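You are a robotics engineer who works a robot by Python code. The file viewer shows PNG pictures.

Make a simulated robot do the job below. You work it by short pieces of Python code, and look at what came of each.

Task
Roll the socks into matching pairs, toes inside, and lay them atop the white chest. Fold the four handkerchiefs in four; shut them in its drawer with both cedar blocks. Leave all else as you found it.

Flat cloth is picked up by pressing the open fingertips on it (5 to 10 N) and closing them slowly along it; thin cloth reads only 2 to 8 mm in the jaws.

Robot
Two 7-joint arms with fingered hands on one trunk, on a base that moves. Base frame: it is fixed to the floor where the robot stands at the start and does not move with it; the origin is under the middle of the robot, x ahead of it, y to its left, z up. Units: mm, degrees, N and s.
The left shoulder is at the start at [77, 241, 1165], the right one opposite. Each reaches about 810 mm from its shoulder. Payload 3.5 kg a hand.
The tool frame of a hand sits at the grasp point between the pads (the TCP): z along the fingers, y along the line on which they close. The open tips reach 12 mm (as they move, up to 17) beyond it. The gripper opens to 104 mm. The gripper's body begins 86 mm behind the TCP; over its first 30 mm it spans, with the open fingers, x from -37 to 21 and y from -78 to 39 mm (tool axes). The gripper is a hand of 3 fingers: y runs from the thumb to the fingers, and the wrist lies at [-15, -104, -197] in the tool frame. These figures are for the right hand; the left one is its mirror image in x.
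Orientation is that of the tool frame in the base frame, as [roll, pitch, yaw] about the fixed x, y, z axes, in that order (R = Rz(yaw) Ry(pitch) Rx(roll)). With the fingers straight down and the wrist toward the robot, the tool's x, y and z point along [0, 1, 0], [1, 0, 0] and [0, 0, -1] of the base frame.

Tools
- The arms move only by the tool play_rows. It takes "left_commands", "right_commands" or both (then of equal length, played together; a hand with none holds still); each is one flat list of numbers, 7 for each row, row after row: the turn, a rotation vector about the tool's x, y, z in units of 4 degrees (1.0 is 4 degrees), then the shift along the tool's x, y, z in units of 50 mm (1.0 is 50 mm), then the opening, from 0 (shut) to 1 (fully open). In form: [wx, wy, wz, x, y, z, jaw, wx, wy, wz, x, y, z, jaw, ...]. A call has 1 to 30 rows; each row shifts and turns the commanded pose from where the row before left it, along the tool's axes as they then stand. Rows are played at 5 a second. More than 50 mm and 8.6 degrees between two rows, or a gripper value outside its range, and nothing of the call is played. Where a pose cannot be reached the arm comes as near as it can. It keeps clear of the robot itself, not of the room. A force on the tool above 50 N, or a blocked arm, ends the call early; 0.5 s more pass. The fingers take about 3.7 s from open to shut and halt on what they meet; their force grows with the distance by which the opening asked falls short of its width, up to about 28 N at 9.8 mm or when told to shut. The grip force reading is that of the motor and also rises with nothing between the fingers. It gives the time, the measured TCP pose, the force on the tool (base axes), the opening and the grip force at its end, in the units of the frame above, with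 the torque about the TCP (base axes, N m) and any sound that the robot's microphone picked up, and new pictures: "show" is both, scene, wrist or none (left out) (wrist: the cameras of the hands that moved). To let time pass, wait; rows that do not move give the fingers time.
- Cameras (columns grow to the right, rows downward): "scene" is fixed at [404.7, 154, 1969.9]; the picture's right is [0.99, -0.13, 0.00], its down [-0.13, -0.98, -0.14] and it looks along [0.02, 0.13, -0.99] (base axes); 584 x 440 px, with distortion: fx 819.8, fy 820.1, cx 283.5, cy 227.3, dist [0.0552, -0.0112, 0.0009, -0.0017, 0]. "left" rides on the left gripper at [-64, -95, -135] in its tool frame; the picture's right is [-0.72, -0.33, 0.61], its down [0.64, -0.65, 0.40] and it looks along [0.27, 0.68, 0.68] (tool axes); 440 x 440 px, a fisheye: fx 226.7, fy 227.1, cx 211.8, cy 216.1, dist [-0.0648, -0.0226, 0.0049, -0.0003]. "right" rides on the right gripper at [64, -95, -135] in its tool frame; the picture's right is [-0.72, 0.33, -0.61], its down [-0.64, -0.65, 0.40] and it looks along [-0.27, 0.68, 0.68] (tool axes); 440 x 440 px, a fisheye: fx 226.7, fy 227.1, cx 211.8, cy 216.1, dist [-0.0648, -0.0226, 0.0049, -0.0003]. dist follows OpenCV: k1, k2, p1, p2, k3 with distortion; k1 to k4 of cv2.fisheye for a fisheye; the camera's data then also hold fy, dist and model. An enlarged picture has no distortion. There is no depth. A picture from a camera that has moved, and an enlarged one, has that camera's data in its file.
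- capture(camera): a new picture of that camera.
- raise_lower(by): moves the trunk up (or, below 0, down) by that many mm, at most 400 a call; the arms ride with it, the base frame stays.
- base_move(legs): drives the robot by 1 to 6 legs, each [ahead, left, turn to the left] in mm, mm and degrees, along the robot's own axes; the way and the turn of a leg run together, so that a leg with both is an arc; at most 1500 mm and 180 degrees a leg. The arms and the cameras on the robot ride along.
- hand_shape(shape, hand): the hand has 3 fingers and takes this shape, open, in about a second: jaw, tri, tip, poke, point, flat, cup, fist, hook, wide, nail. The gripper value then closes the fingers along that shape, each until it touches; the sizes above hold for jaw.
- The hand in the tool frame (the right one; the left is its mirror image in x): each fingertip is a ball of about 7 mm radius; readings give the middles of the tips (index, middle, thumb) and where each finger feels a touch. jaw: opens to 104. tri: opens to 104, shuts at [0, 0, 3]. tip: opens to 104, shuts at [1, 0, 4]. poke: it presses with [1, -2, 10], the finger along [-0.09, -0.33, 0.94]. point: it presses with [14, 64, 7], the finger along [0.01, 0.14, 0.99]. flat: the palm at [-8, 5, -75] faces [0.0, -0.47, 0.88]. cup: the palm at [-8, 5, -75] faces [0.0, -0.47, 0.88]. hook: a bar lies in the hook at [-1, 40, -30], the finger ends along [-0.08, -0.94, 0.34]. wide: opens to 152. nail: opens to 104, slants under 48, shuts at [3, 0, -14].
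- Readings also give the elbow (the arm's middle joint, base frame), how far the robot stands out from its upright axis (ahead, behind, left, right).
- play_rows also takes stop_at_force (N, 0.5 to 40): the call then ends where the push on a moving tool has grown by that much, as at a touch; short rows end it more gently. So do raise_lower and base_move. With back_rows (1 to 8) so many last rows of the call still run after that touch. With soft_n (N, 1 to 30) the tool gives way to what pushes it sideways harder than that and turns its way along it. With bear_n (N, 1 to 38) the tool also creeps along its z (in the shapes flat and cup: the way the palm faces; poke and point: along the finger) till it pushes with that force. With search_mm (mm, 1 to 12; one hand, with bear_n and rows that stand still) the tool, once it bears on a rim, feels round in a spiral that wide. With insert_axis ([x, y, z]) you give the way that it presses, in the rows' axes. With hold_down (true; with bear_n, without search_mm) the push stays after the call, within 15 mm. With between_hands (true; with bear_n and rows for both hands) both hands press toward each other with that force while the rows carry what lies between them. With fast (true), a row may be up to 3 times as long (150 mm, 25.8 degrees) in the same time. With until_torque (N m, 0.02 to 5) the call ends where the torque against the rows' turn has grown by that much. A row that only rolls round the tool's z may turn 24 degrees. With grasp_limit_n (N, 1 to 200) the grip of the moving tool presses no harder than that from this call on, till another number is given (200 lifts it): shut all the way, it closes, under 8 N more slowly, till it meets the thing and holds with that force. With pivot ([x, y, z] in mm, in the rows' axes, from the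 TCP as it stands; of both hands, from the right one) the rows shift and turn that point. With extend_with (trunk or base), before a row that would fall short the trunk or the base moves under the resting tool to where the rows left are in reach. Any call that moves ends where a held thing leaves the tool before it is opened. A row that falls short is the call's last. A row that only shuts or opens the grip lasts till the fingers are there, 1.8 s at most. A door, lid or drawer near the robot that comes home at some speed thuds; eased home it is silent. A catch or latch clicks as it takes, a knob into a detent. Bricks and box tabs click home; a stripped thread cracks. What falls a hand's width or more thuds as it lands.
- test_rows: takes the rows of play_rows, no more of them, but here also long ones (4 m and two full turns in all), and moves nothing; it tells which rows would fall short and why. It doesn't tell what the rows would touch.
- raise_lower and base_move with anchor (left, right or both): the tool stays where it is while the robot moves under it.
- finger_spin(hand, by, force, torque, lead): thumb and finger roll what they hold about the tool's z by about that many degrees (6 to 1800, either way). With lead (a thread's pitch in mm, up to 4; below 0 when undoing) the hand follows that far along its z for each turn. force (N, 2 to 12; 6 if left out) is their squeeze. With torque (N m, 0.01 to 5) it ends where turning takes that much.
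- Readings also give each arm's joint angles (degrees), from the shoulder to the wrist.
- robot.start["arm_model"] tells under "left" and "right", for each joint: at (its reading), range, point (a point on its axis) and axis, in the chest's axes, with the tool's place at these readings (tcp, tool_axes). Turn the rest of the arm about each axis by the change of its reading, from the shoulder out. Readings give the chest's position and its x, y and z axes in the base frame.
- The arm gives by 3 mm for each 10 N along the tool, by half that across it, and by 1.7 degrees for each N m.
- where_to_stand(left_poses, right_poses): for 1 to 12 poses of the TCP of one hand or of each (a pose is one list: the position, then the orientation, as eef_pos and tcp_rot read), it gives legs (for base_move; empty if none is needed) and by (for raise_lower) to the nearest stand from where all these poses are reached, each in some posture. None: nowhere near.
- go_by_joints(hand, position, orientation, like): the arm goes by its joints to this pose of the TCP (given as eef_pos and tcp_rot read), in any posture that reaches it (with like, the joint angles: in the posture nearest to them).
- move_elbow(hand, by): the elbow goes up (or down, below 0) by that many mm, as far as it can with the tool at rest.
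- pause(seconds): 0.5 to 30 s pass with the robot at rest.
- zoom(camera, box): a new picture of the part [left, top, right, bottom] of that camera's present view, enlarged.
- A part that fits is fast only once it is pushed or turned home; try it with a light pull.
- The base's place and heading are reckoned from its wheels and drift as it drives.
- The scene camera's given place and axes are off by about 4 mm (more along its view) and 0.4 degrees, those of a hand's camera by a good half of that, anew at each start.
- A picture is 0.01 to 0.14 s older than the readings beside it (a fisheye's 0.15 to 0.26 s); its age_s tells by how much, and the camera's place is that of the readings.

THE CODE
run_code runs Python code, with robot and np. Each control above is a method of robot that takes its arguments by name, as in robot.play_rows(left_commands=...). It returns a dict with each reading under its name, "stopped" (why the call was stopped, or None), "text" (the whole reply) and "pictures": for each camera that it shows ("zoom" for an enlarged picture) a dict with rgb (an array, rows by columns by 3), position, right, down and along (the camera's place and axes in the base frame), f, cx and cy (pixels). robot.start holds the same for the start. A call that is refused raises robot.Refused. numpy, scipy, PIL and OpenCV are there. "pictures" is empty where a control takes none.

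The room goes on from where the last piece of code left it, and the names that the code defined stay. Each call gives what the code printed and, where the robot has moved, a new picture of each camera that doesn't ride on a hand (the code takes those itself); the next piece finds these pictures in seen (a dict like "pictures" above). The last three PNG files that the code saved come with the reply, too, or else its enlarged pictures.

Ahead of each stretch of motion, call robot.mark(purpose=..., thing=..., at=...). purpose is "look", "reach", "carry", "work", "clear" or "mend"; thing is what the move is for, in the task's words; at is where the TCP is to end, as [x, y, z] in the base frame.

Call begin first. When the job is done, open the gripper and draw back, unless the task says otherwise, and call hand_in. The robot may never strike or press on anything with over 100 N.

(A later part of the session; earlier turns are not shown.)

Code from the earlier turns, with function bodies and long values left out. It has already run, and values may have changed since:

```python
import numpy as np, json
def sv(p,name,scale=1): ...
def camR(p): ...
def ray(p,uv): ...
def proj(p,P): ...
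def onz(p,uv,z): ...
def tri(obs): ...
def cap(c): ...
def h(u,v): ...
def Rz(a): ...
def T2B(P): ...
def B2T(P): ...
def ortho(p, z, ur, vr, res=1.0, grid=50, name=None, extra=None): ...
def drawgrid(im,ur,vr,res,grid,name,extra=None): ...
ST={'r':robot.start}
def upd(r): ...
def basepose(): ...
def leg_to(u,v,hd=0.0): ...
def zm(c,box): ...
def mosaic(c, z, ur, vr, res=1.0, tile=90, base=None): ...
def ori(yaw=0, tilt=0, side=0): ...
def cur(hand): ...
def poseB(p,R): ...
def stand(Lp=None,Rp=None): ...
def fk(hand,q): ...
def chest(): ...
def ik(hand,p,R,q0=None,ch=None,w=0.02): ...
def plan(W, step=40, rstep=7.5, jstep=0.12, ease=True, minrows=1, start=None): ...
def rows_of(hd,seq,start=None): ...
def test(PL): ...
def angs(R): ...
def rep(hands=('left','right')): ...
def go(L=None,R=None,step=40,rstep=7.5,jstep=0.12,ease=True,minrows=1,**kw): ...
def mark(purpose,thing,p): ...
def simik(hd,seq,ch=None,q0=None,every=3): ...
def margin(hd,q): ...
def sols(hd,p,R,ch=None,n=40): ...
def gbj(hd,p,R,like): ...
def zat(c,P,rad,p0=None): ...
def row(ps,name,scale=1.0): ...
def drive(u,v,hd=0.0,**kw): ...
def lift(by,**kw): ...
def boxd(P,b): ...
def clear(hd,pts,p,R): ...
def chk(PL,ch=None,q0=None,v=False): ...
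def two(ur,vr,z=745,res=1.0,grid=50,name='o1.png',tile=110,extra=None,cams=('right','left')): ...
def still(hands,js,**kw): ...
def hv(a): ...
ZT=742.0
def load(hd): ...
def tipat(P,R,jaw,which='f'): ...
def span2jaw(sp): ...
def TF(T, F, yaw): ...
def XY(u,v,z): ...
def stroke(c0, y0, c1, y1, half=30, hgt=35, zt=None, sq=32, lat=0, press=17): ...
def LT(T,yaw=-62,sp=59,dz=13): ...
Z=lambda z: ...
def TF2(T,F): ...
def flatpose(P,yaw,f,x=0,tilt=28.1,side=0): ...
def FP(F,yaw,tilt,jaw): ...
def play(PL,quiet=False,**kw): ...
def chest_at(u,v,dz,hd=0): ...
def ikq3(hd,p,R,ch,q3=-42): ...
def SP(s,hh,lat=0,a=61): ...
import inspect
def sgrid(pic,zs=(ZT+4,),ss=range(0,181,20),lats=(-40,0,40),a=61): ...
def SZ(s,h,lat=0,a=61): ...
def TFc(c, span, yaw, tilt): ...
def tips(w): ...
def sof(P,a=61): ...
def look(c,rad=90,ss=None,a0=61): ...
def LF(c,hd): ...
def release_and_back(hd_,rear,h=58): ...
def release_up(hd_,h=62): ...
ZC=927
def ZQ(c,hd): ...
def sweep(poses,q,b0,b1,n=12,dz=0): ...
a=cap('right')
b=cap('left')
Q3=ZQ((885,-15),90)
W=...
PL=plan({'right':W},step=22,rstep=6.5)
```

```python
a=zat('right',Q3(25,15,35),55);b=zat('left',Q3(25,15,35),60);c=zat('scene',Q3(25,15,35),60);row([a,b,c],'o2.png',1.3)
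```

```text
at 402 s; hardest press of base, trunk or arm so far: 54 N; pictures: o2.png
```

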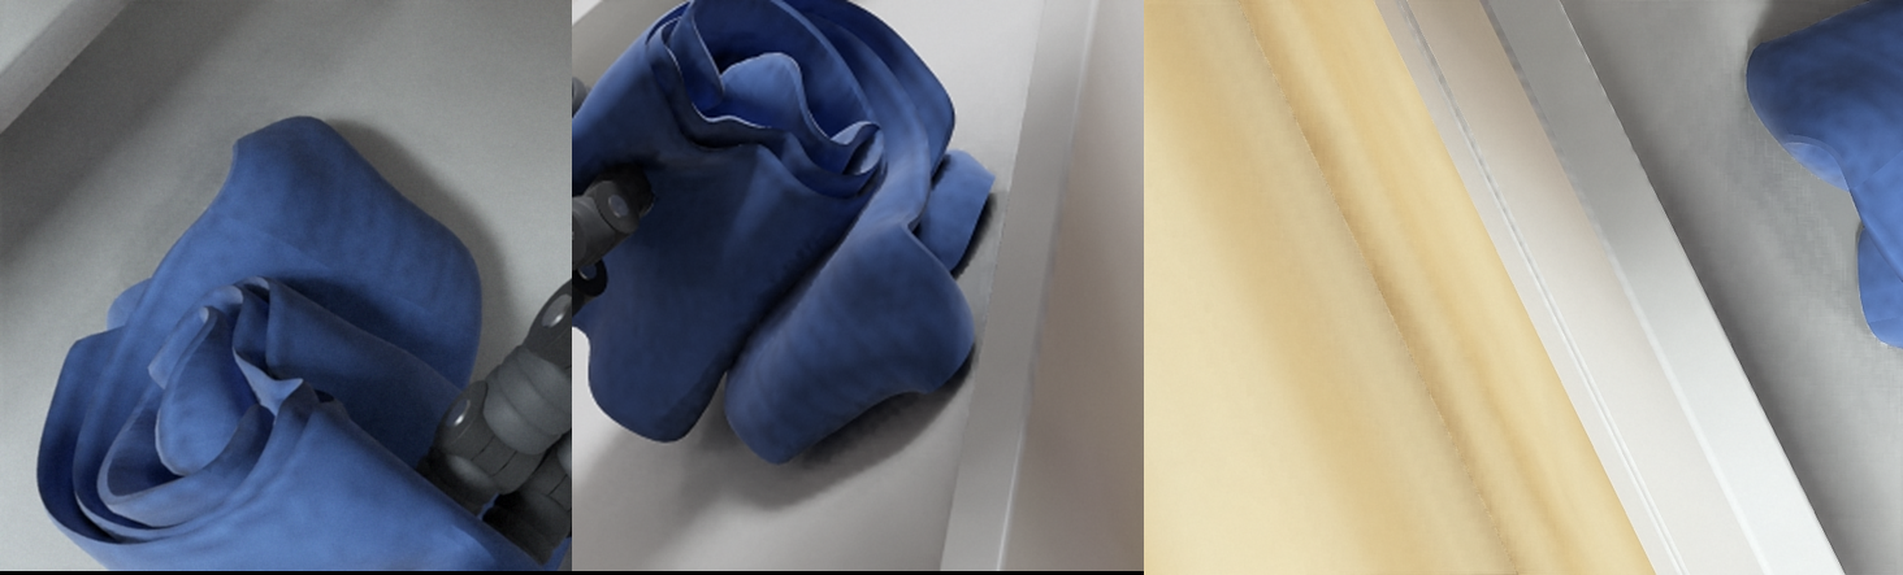

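```python
W=[(Q3(-25,80),ori(90,-36),0),(Q3(-62,72),ori(90,-38),0)]
PL=plan({'right':W},step=16,rstep=6.5); chk(PL)
mark('work','blue socks',W[-1][0]); play(PL)
look(Q3(-25,35),100)
```

```text
right rows 5 ikerr 0.0 jmargin 15 clear ('hand-chest', 78, 4) q [ 100.   28.  -79.   50.   82. -100.  -68.] elb [ 634. -115. 1177.]
right p [885.1 -76.2 999.5] yaw/tilt/side [ 90.1 -37.8   0.2] F [0.5 1.2 0.1] w 12.9 grip 14.4 tips [[6.1, 10.5, 2.8], [-11.0, 12.3, 3.3], [-0.5, -10.0, 2.0]] q [99.6, 27.5, -77.7, 50.1, 81.6, -100.3, -68.2] elb [ 635. -114. 1175.]
t 403.2 stopped None []
at 403 s; hardest press of base, trunk or arm so far: 54 N; pictures: scene, o2.png
```

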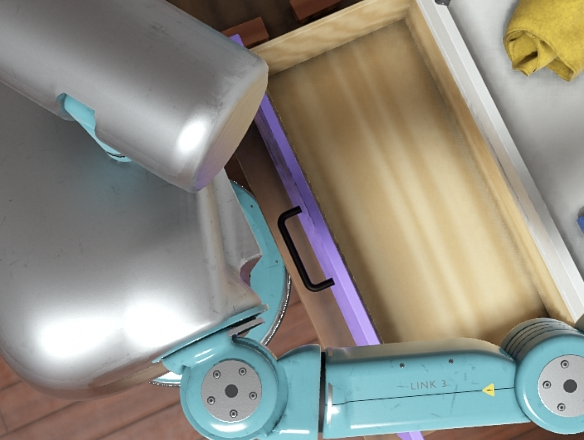

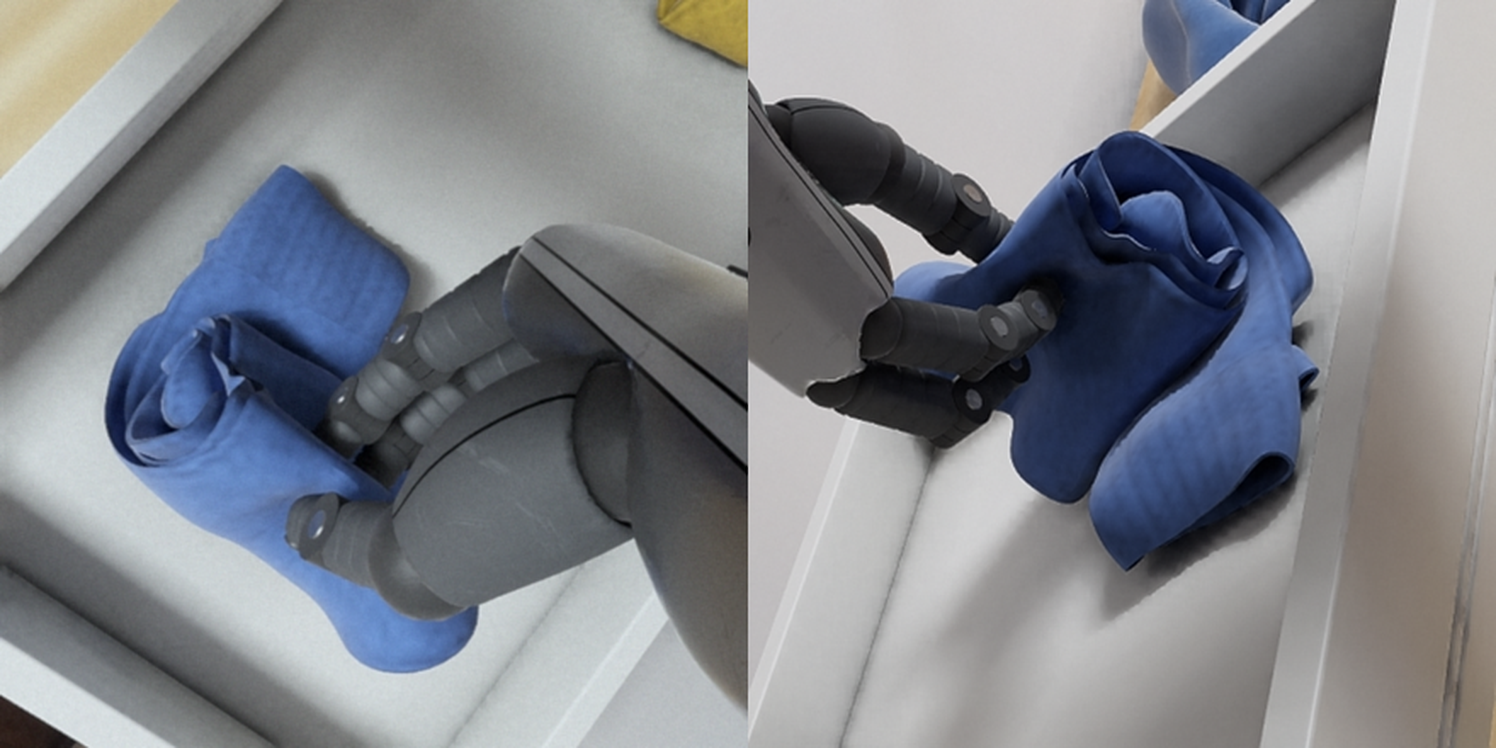

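```python
from PIL import ImageEnhance
def br(p,g=0.6):
    d=dict(p); d['rgb']=(255*(p['rgb']/255.)**g).astype(np.uint8); return d
a=zat('right',Q3(-35,15,35),50);b=zat('left',Q3(-35,15,30),55);row([br(a,0.8),br(b)],'o2.png',1.8)
two((780,980),(-150,60),z=935,res=0.35)
```

```text
at 403 s; hardest press of base, trunk or arm so far: 54 N; pictures: o2.png, o1.png
```

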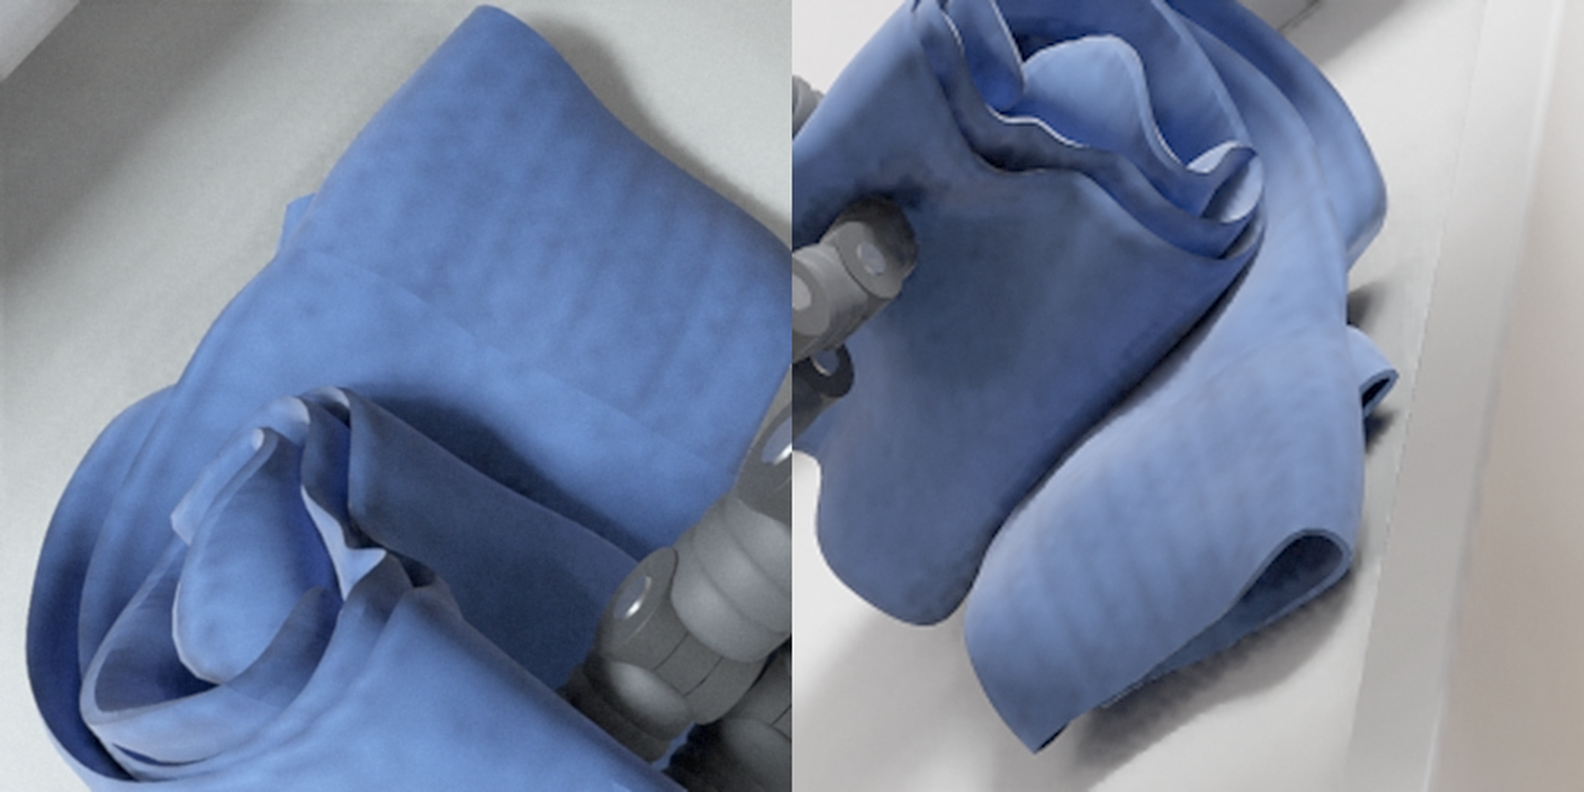

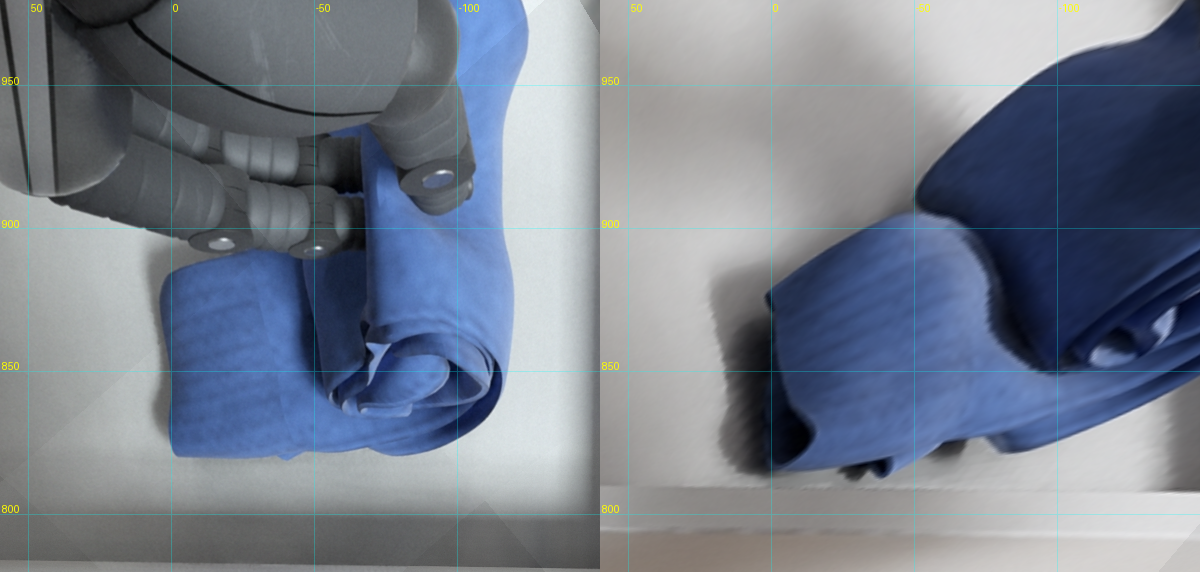

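```python
W=[(Q3(-48,70),ori(91,-58),0),(Q3(-26,58),ori(92,-62),0),(Q3(-6,44),ori(93,-57),0)]
PL=plan({'right':W},step=12,rstep=6.5); chk(PL); test(PL)
mark('work','blue socks',W[-1][0]); play(PL)
a=zat('right',Q3(-25,25),85);b=zat('left',Q3(-25,25),90);row([br(a,0.9),br(b,0.7)],'o2.png',1.7)
```

```text
right rows 9 ikerr 0.0 jmargin 11 clear ('hand-chest', 31, 8) q [  98.   16.  -87.   52.   71. -102.  -59.] elb [ 653.  -53. 1162.]
right p [885.2 -20.9 970.4] yaw/tilt/side [ 92.8 -57.4   0.2] F [0.2 0.1 0.2] w 12.9 grip 13.8 tips [[6.1, 10.5, 2.8], [-11.0, 12.3, 3.3], [-0.5, -10.0, 2.0]] q [98.5, 15.2, -89.0, 51.2, 71.8, -101.5, -58.5] elb [ 653.  -51. 1164.]
t 405.5 stopped None []
at 405 s; hardest press of base, trunk or arm so far: 54 N; pictures: scene, o2.png
```

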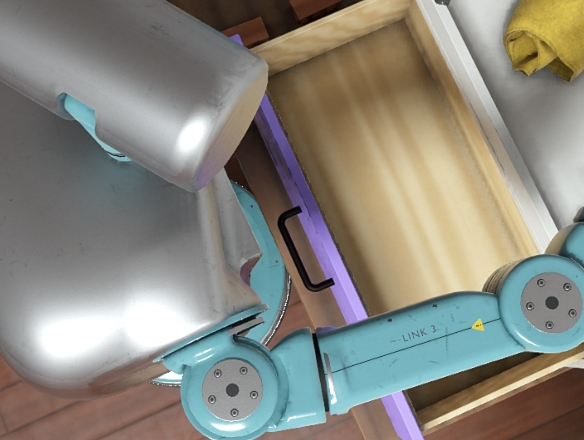

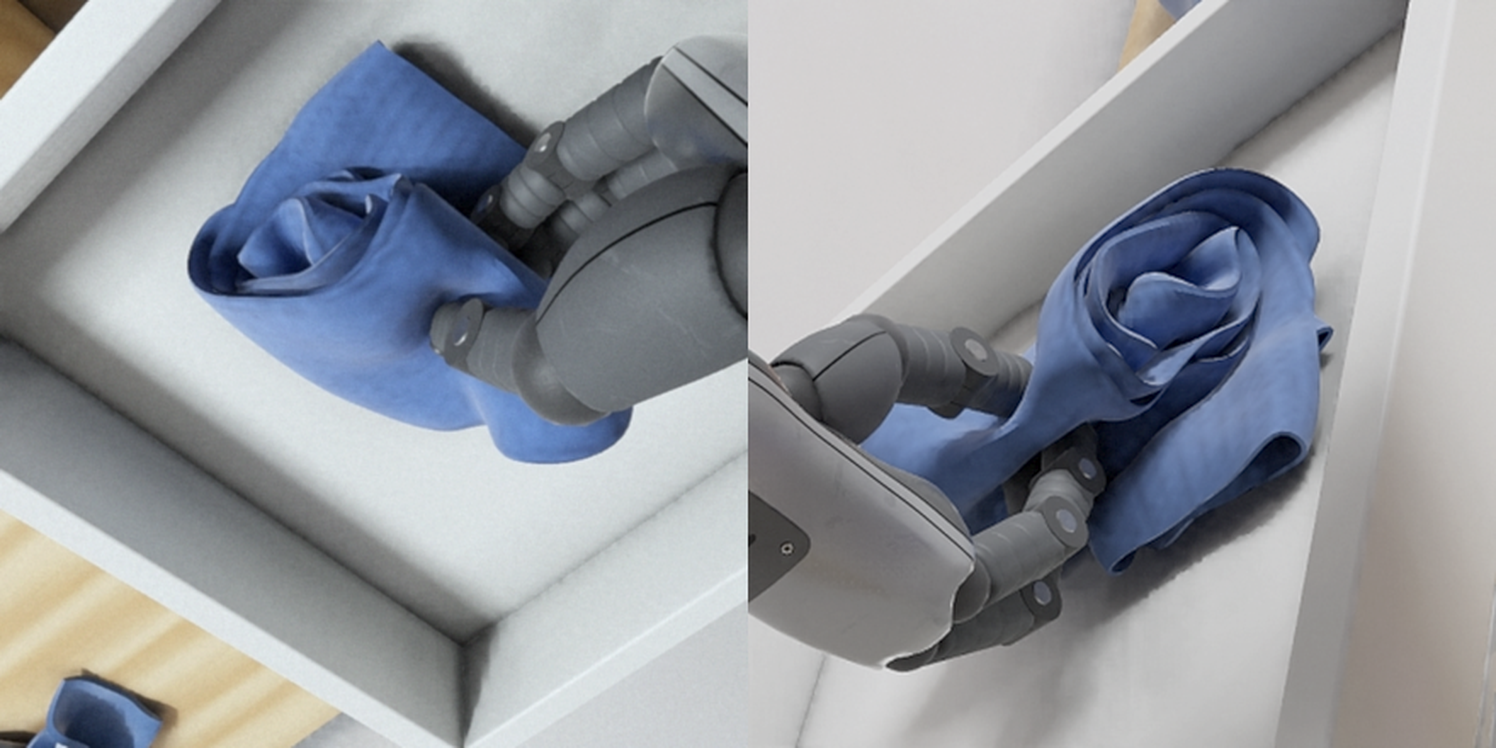

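```python
W=[(Q3(12,36),ori(93,-52),0),(Q3(28,25),ori(93,-41),0)]
PL=plan({'right':W},step=10,rstep=6.5); chk(PL)
mark('work','blue socks',W[-1][0]); play(PL)
a=zat('right',Q3(-5,25),85);b=zat('left',Q3(-5,25),90);row([br(a,0.9),br(b,0.7)],'o2.png',1.7)
```

```text
right rows 5 ikerr 0.0 jmargin 14 clear ('hand-chest', 29, 4) q [ 96.  18. -81.  52.  79. -96. -60.] elb [ 650.  -66. 1153.]
right p [884.8  12.8 953.1] yaw/tilt/side [ 93.  -40.6  -0.2] F [-0.1 -0.3  1.8] w 12.6 grip 14.0 tips [[5.5, 12.1, 2.7], [-11.0, 12.3, 3.3], [-0.3, -8.5, 0.7]] q [95.5, 18.4, -80.3, 52.8, 78.8, -96.3, -59.6] elb [ 650.  -68. 1152.]
t 406.9 stopped None []
at 407 s; hardest press of base, trunk or arm so far: 54 N; pictures: scene, o2.png
```

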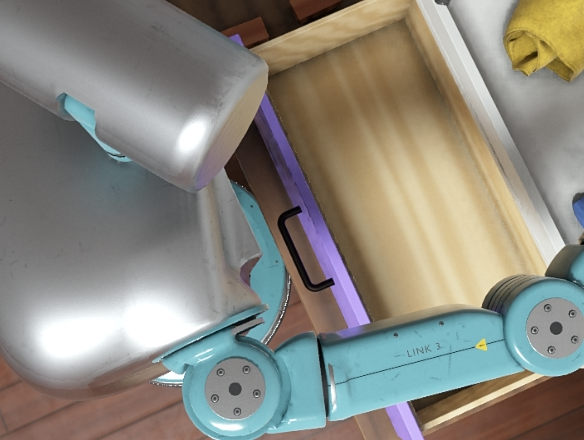

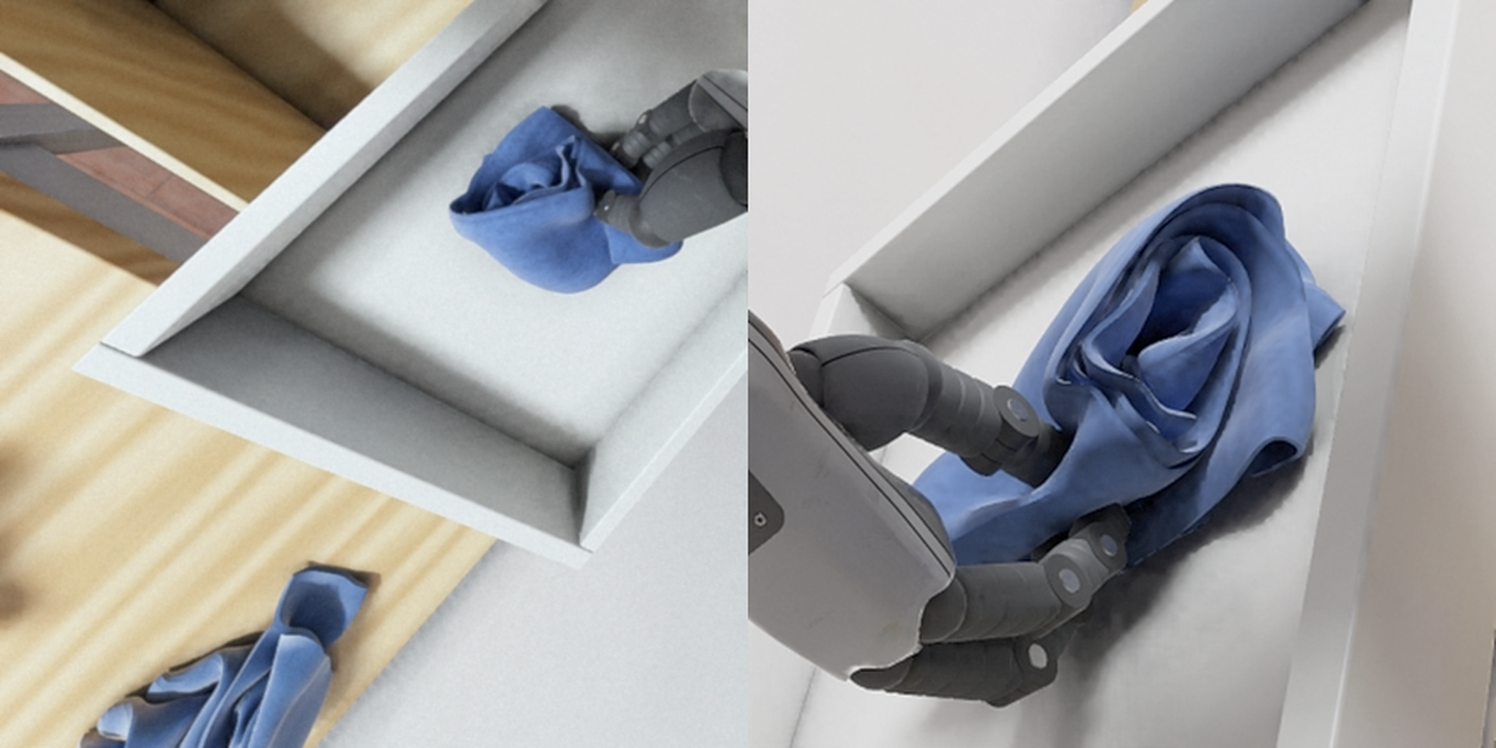

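```python
def release_up(hd_,h=62,z0=ZT):
    p,R=cur('right'); T=p+R@np.array([0,-9,2]); F=p+R@np.array([0,11,3.5]); d=hv(hd_); up=np.array([0,0,1.])
    F[2]=max(F[2],z0+15)
    W=[TF(T+3*d-2*up,F+16*d+0*up,hd_),TF(T+4*d-6*up,F+34*d+2*up,hd_)]
    T2=T+14*d; T2[2]=z0+h
    W.append(TF(T2,T2+44*d-8*up,hd_))
    return W
W=release_up(92,h=92,z0=ZC)
PL=plan({'right':W},step=12,rstep=6.5,jstep=0.05); chk(PL)
mark('clear','blue socks',W[-1][0]); play(PL)
a=zat('right',Q3(-5,25),100);b=zat('left',Q3(-5,25),100);row([br(a,0.9),br(b,0.7)],'o2.png',1.7)
two((780,1050),(-150,350),z=950,res=0.6)
```

```text
right rows 14 ikerr 0.0 jmargin 19 clear ('hand-chest', 33, 0) q [ 96.  25. -64.  49.  98. -96. -66.] elb [ 640. -102. 1162.]
right p [ 883.8   41.6 1018.2] yaw/tilt/side [92.2 -9.2 -0.3] F [-0.1  0.9  0. ] w 30.4 grip 0.1 tips [[5.7, 22.3, 4.1], [-10.2, 21.8, 3.7], [0.1, -23.1, 3.3]] q [95.6, 25.0, -64.5, 49.9, 97.7, -95.2, -65.9] elb [ 639. -103. 1162.]
t 410.4 stopped None []
at 410 s; hardest press of base, trunk or arm so far: 54 N; pictures: scene, o2.png, o1.png
```

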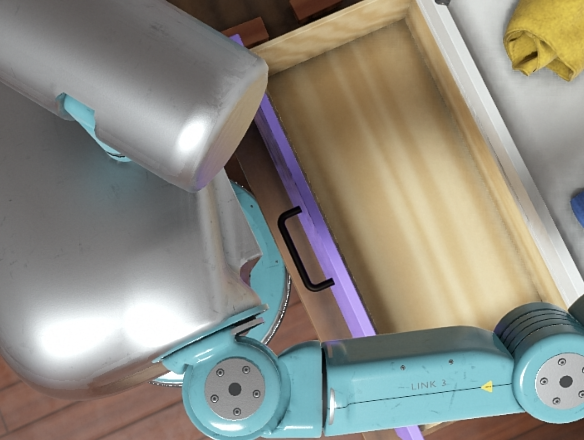

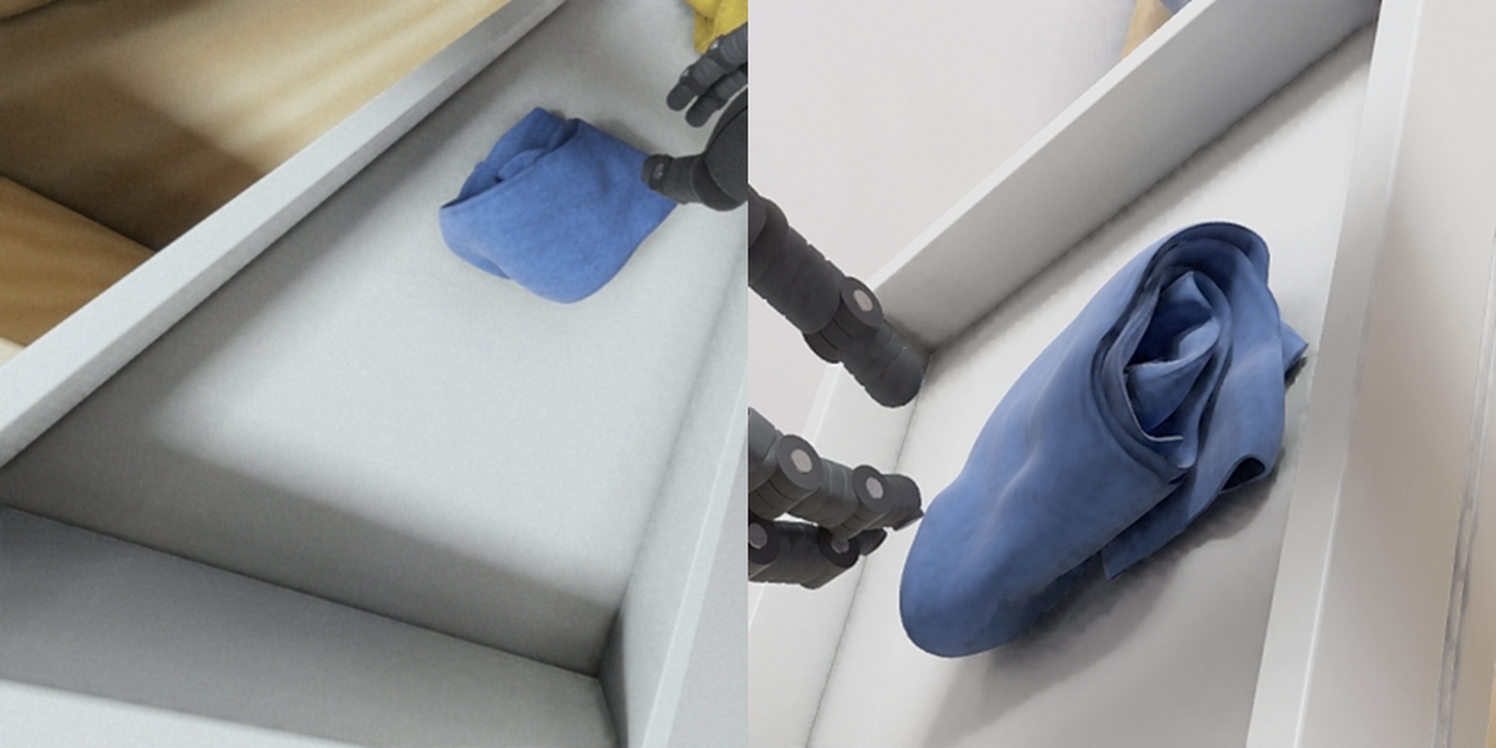

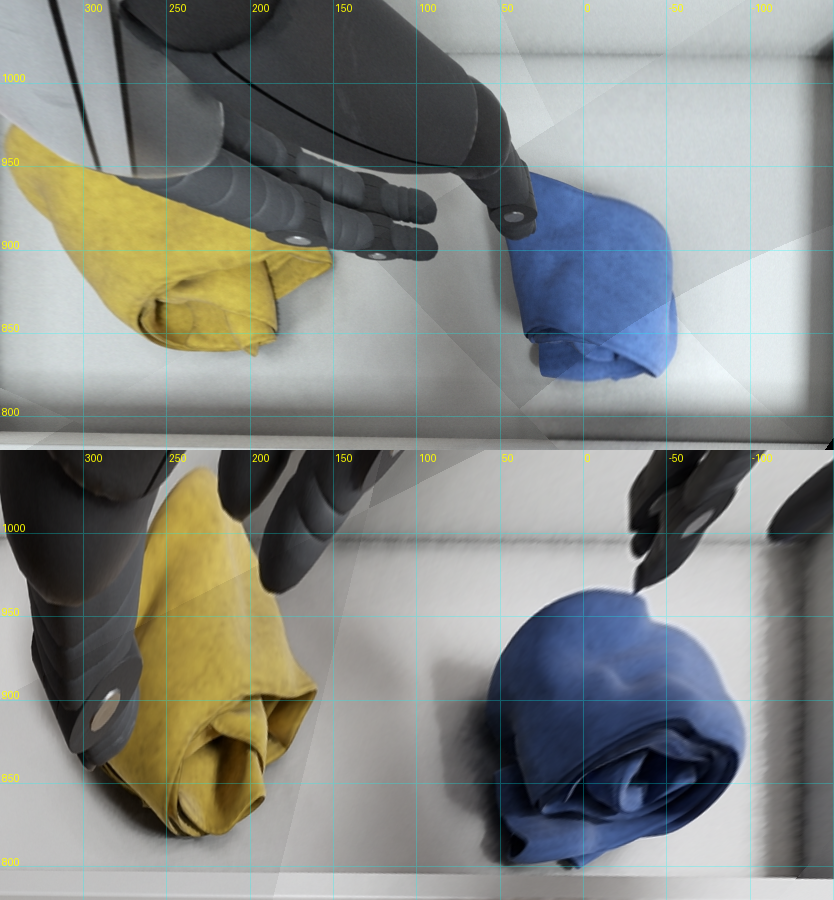

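```python
c=XY(900,245,960)
a=zat('right',c,90);b=zat('left',c,90);s=zat('scene',XY(895,255,960),90);row([br(a,1.0),br(b,0.8),s],'o2.png',1.35)
```

```text
at 410 s; hardest press of base, trunk or arm so far: 54 N; pictures: o2.png
```

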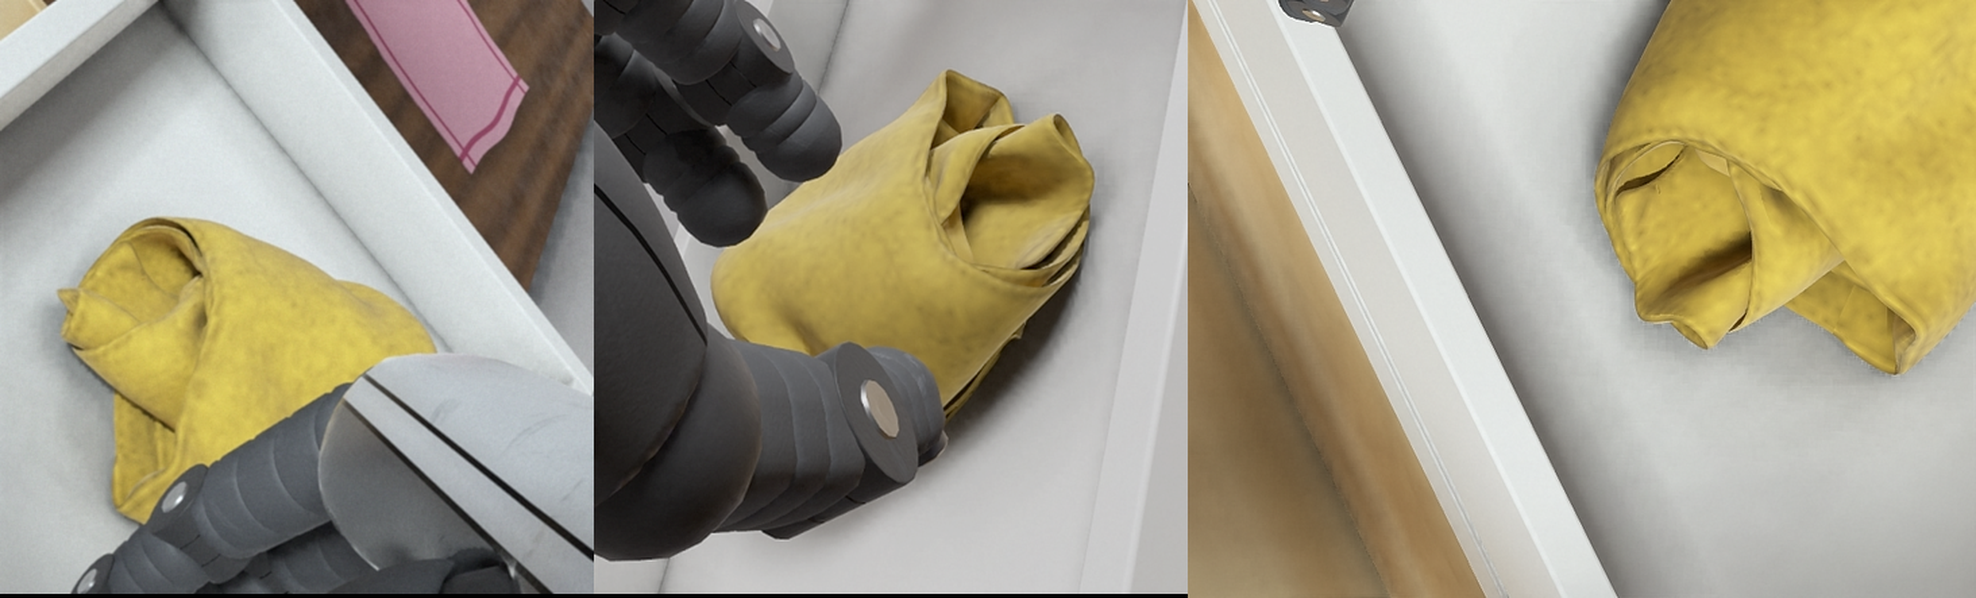

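```python
mark('mend','yellow socks',XY(880,200,1062))
W=[(XY(880,-10,1062),ori(88,-14),0.6)]
PL=plan({'right':W},step=25,rstep=6.5,jstep=0.06); chk(PL); play(PL)
drive(278,440,0); rep()
c=XY(900,245,960)
a=zat('right',c,100);b=zat('left',c,100);row([br(a,1.0),br(b,0.8)],'o2.png',1.7)
two((780,1050),(100,420),z=950,res=0.5)
```

```text
right rows 7 ikerr 0.0 jmargin 14 clear ('hand-chest', 111, 0) q [ 102.   28.  -66.   48.   96. -101.  -65.] elb [ 633. -117. 1191.]
right p [ 880.3  -10.4 1061.5] yaw/tilt/side [ 87.8 -13.9   0.3] F [0.3 0.8 0.2] w 60.5 grip 0.0 tips [[6.8, 37.5, 4.2], [-9.8, 38.6, 4.0], [0.1, -39.2, 2.9]] q [101.3, 27.4, -64.9, 46.9, 95.2, -101.7, -64.7] elb [ 634. -115. 1190.]
t 412.1 stopped None []
base [281.09 445.89] -0.09999999999999964 stopped None
left p [ 724.8  514.3 1090.2] yaw/tilt/side [-49.   18.   10.1] F [-0.3  0.8  0.3] w 30.4 grip 0.1 tips [[-5.8, 22.3, 4.0], [10.6, 21.4, 3.8], [0.1, -22.9, 2.8]] q [62.7, 23.3, -28.3, 135.8, 52.0, -99.9, 16.8] elb [ 599.  791. 1020.]
right p [ 879.8  192.1 1061.5] yaw/tilt/side [ 87.7 -14.    0.3] F [0.5 0.5 0.2] w 60.5 grip 0.1 tips [[6.8, 37.5, 4.2], [-9.8, 38.6, 4.0], [0.1, -39.2, 2.9]] q [101.3, 27.5, -64.9, 47.2, 95.2, -101.7, -64.6] elb [ 633.   87. 1190.]
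t 414.0 stopped None []
at 414 s; hardest press of base, trunk or arm so far: 54 N; pictures: scene, o2.png, o1.png
```

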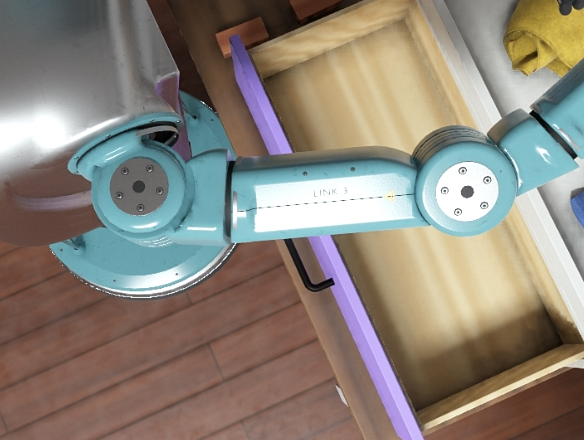

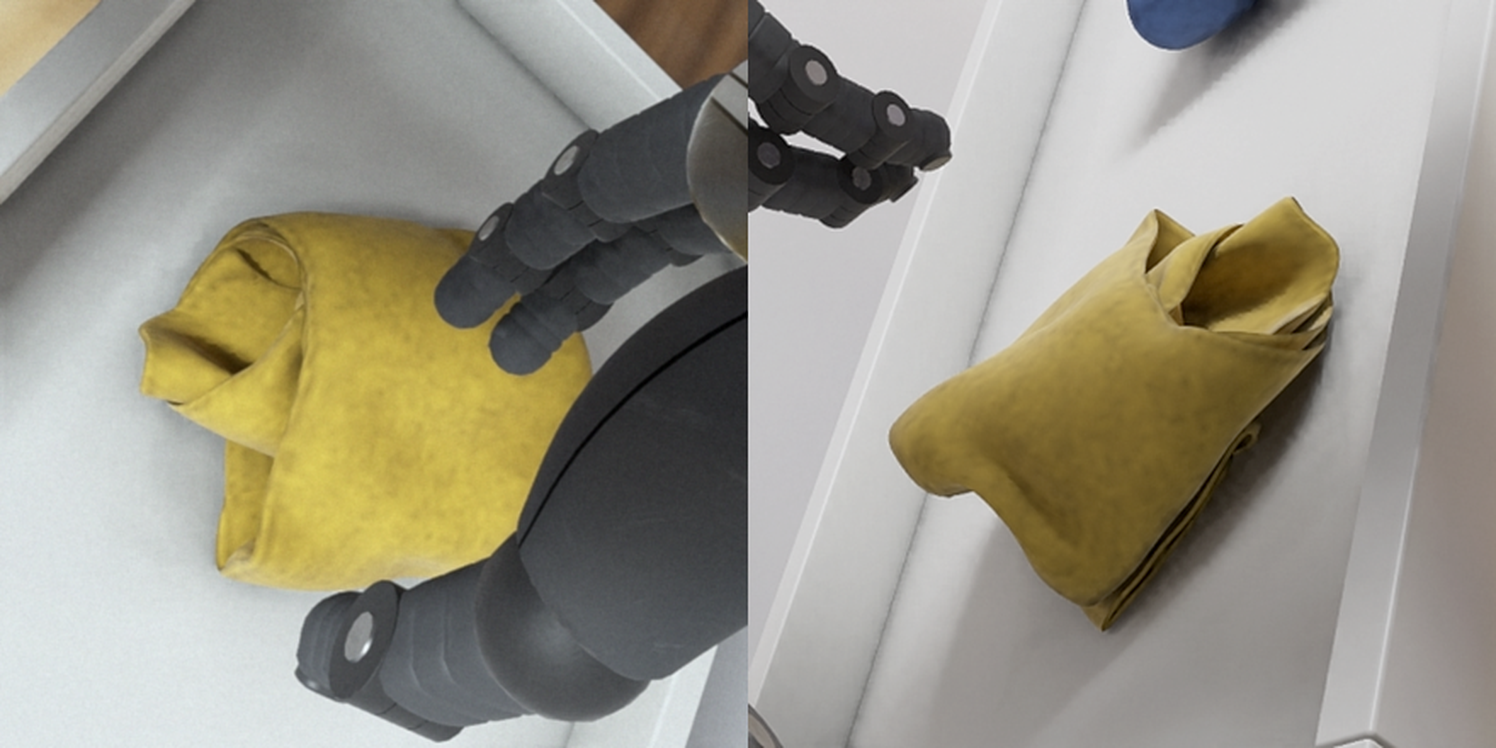

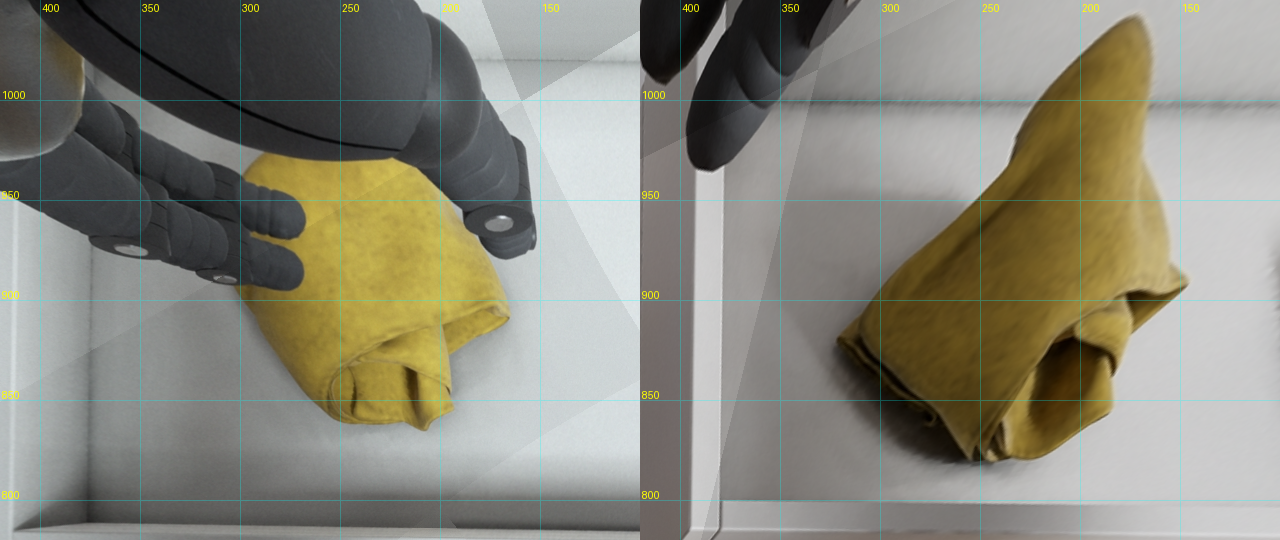

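```python
def tr(a,b,ua,ub,sc=1.7):
    W=a['rgb'].shape[1]*sc
    r=tri([a,b],[np.array(ua)/sc,(np.array(ub)-[W,0])/sc]) if len(inspect.signature(tri).parameters)==2 else tri(a,np.array(ua)/sc,b,(np.array(ub)-[W,0])/sc)
    return r
try:
    for n,ua,ub in (('tip up',(143,395),(1290,198)),('tip low',(140,325),(1338,250)),('outer rear corner',(222,572),(1155,210)),('outer top edge',(303,290),(1178,326)),('front corner',(245,222),(1325,345))):
        r=tr(a,b,ua,ub); print(n,B2T(r[0]).round(0) if isinstance(r,tuple) else B2T(r).round(0), r[1] if isinstance(r,tuple) else '')
except Exception as e: print(e)
```

```text
tri() takes 1 positional argument but 4 were given
at 414 s; hardest press of base, trunk or arm so far: 54 N; pictures: none, as the robot has not moved
```

```python
def tr(a,b,ua,ub,sc=1.7):
    W=a['rgb'].shape[1]*sc
    X,e=tri([(a,np.array(ua)/sc),(b,(np.array(ub)-[W,0])/sc)]); return B2T(X).round(0),np.round(e,1)
for n,ua,ub in (('tip up',(143,395),(1290,198)),('tip low',(140,325),(1338,250)),('outer rear corner',(222,572),(1155,210)),('outer top edge',(303,290),(1178,326)),('front corner',(245,222),(1325,345)),('core/outer cross',(275,452),(1148,272))):
    print(n,tr(a,b,ua,ub))
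```

```text
tip up (array([844., 191., 953.]), array([2.8, 2.8]))
tip low (array([833., 209., 942.]), array([2.7, 2.7]))
outer rear corner (array([891., 165., 960.]), array([1.5, 1.5]))
outer top edge (array([862., 238., 966.]), array([2.6, 2.6]))
front corner (array([834., 250., 945.]), array([8.6, 8.6]))
core/outer cross (array([885., 198., 962.]), array([0.5, 0.5]))
at 414 s; hardest press of base, trunk or arm so far: 54 N; pictures: none, as the robot has not moved
```

```python
W=[TF2(XY(818,188,1005),XY(900,238,1022)),TF2(XY(817,189,943),XY(900,238,971))]
print([(w[0].round(0),angs(w[1]).round(0),round(w[2],2)) for w in W])
PL=plan({'right':W},step=16,rstep=7,jstep=0.05); chk(PL)
mark('reach','yellow socks',W[-1][0]); play(PL,grasp_limit_n=8)
c=XY(880,225,950)
a=zat('right',c,100);b=zat('left',c,100);row([br(a,1.0),br(b,0.8)],'o2.png',1.7)
```

```text
[(array([ 858.,  213., 1017.]), array([31., 11.,  0.]), 0.79), (array([858., 213., 960.]), array([31., 17.,  0.]), 0.82)]
right rows 15 ikerr 0.0 jmargin 16 clear ('hand-chest', 34, 14) q [ 68.  60. -59. 108.  63. -45.  17.] elb [ 507.  -46. 1091.]
right p [857.4 212.3 960.7] yaw/tilt/side [30.4 16.9 -0.1] F [-0.1 -0.5  0.8] w 85.4 grip 0.0 tips [[5.7, 50.2, 4.8], [-11.0, 48.9, 3.4], [0.3, -50.5, 3.3]] q [68.3, 60.8, -59.8, 108.3, 62.7, -44.6, 17.5] elb [ 507.  -47. 1092.]
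t 417.3 stopped None []
at 417 s; hardest press of base, trunk or arm so far: 54 N; pictures: scene, o2.png
```

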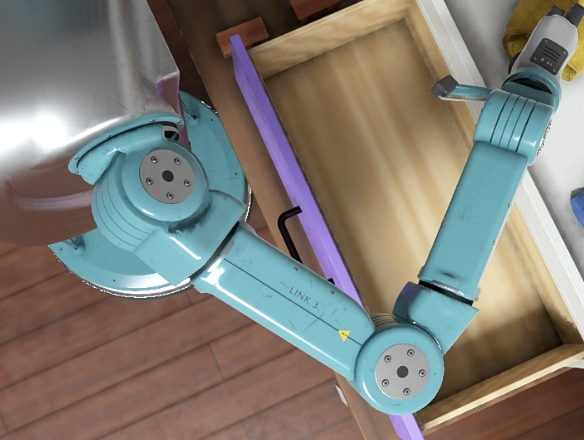

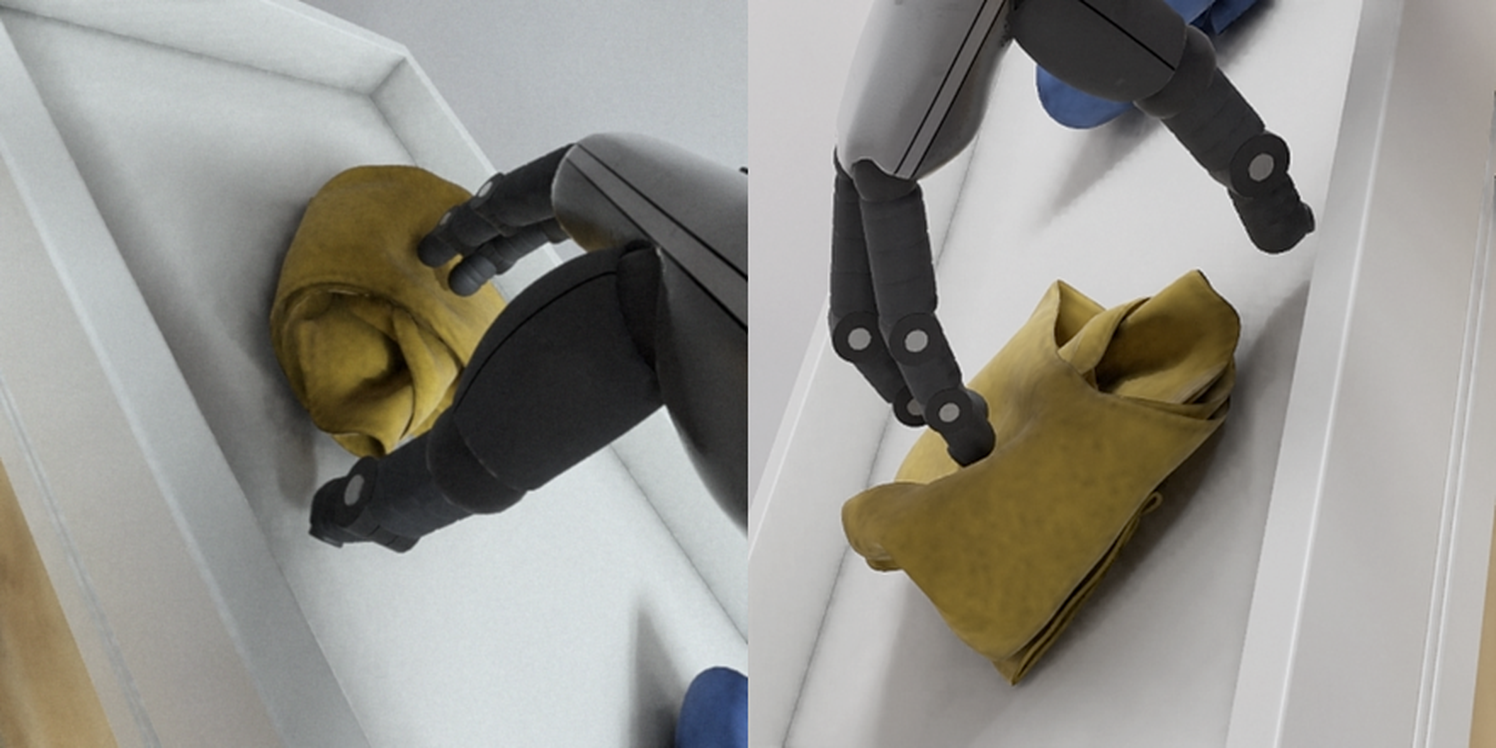

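```python
W=[TF2(XY(838,201,943),XY(898,238,973)),TF2(XY(860,213,945),XY(896,236,974))]
print([(w[0].round(0),angs(w[1]).round(0),round(w[2],2)) for w in W])
PL=plan({'right':W},step=16,rstep=7,jstep=0.045); chk(PL)
mark('work','yellow socks',W[-1][0]); play(PL)
a=zat('right',c,100);b=zat('left',c,100);row([br(a,0.85),br(b,0.8)],'o2.png',1.7)
```

```text
[(array([867., 219., 961.]), array([32., 24.,  0.]), 0.59), (array([876., 223., 962.]), array([33., 35.,  0.]), 0.35)]
right rows 12 ikerr 0.0 jmargin 36 clear ('hand-chest', 15, 11) q [ 56.  62. -56. 108.  52. -20.  20.] elb [ 483.  -51. 1068.]
right p [875.8 224.3 962.1] yaw/tilt/side [32.8 34.9  0. ] F [-0.4 -1.5  1. ] w 36.0 grip 0.1 tips [[5.7, 23.6, 2.6], [-11.4, 23.9, 3.9], [-0.5, -24.5, 3.4]] q [56.6, 62.1, -55.9, 107.5, 53.1, -20.1, 18.9] elb [ 485.  -52. 1068.]
t 420.1 stopped None []
at 420 s; hardest press of base, trunk or arm so far: 54 N; pictures: scene, o2.png
```

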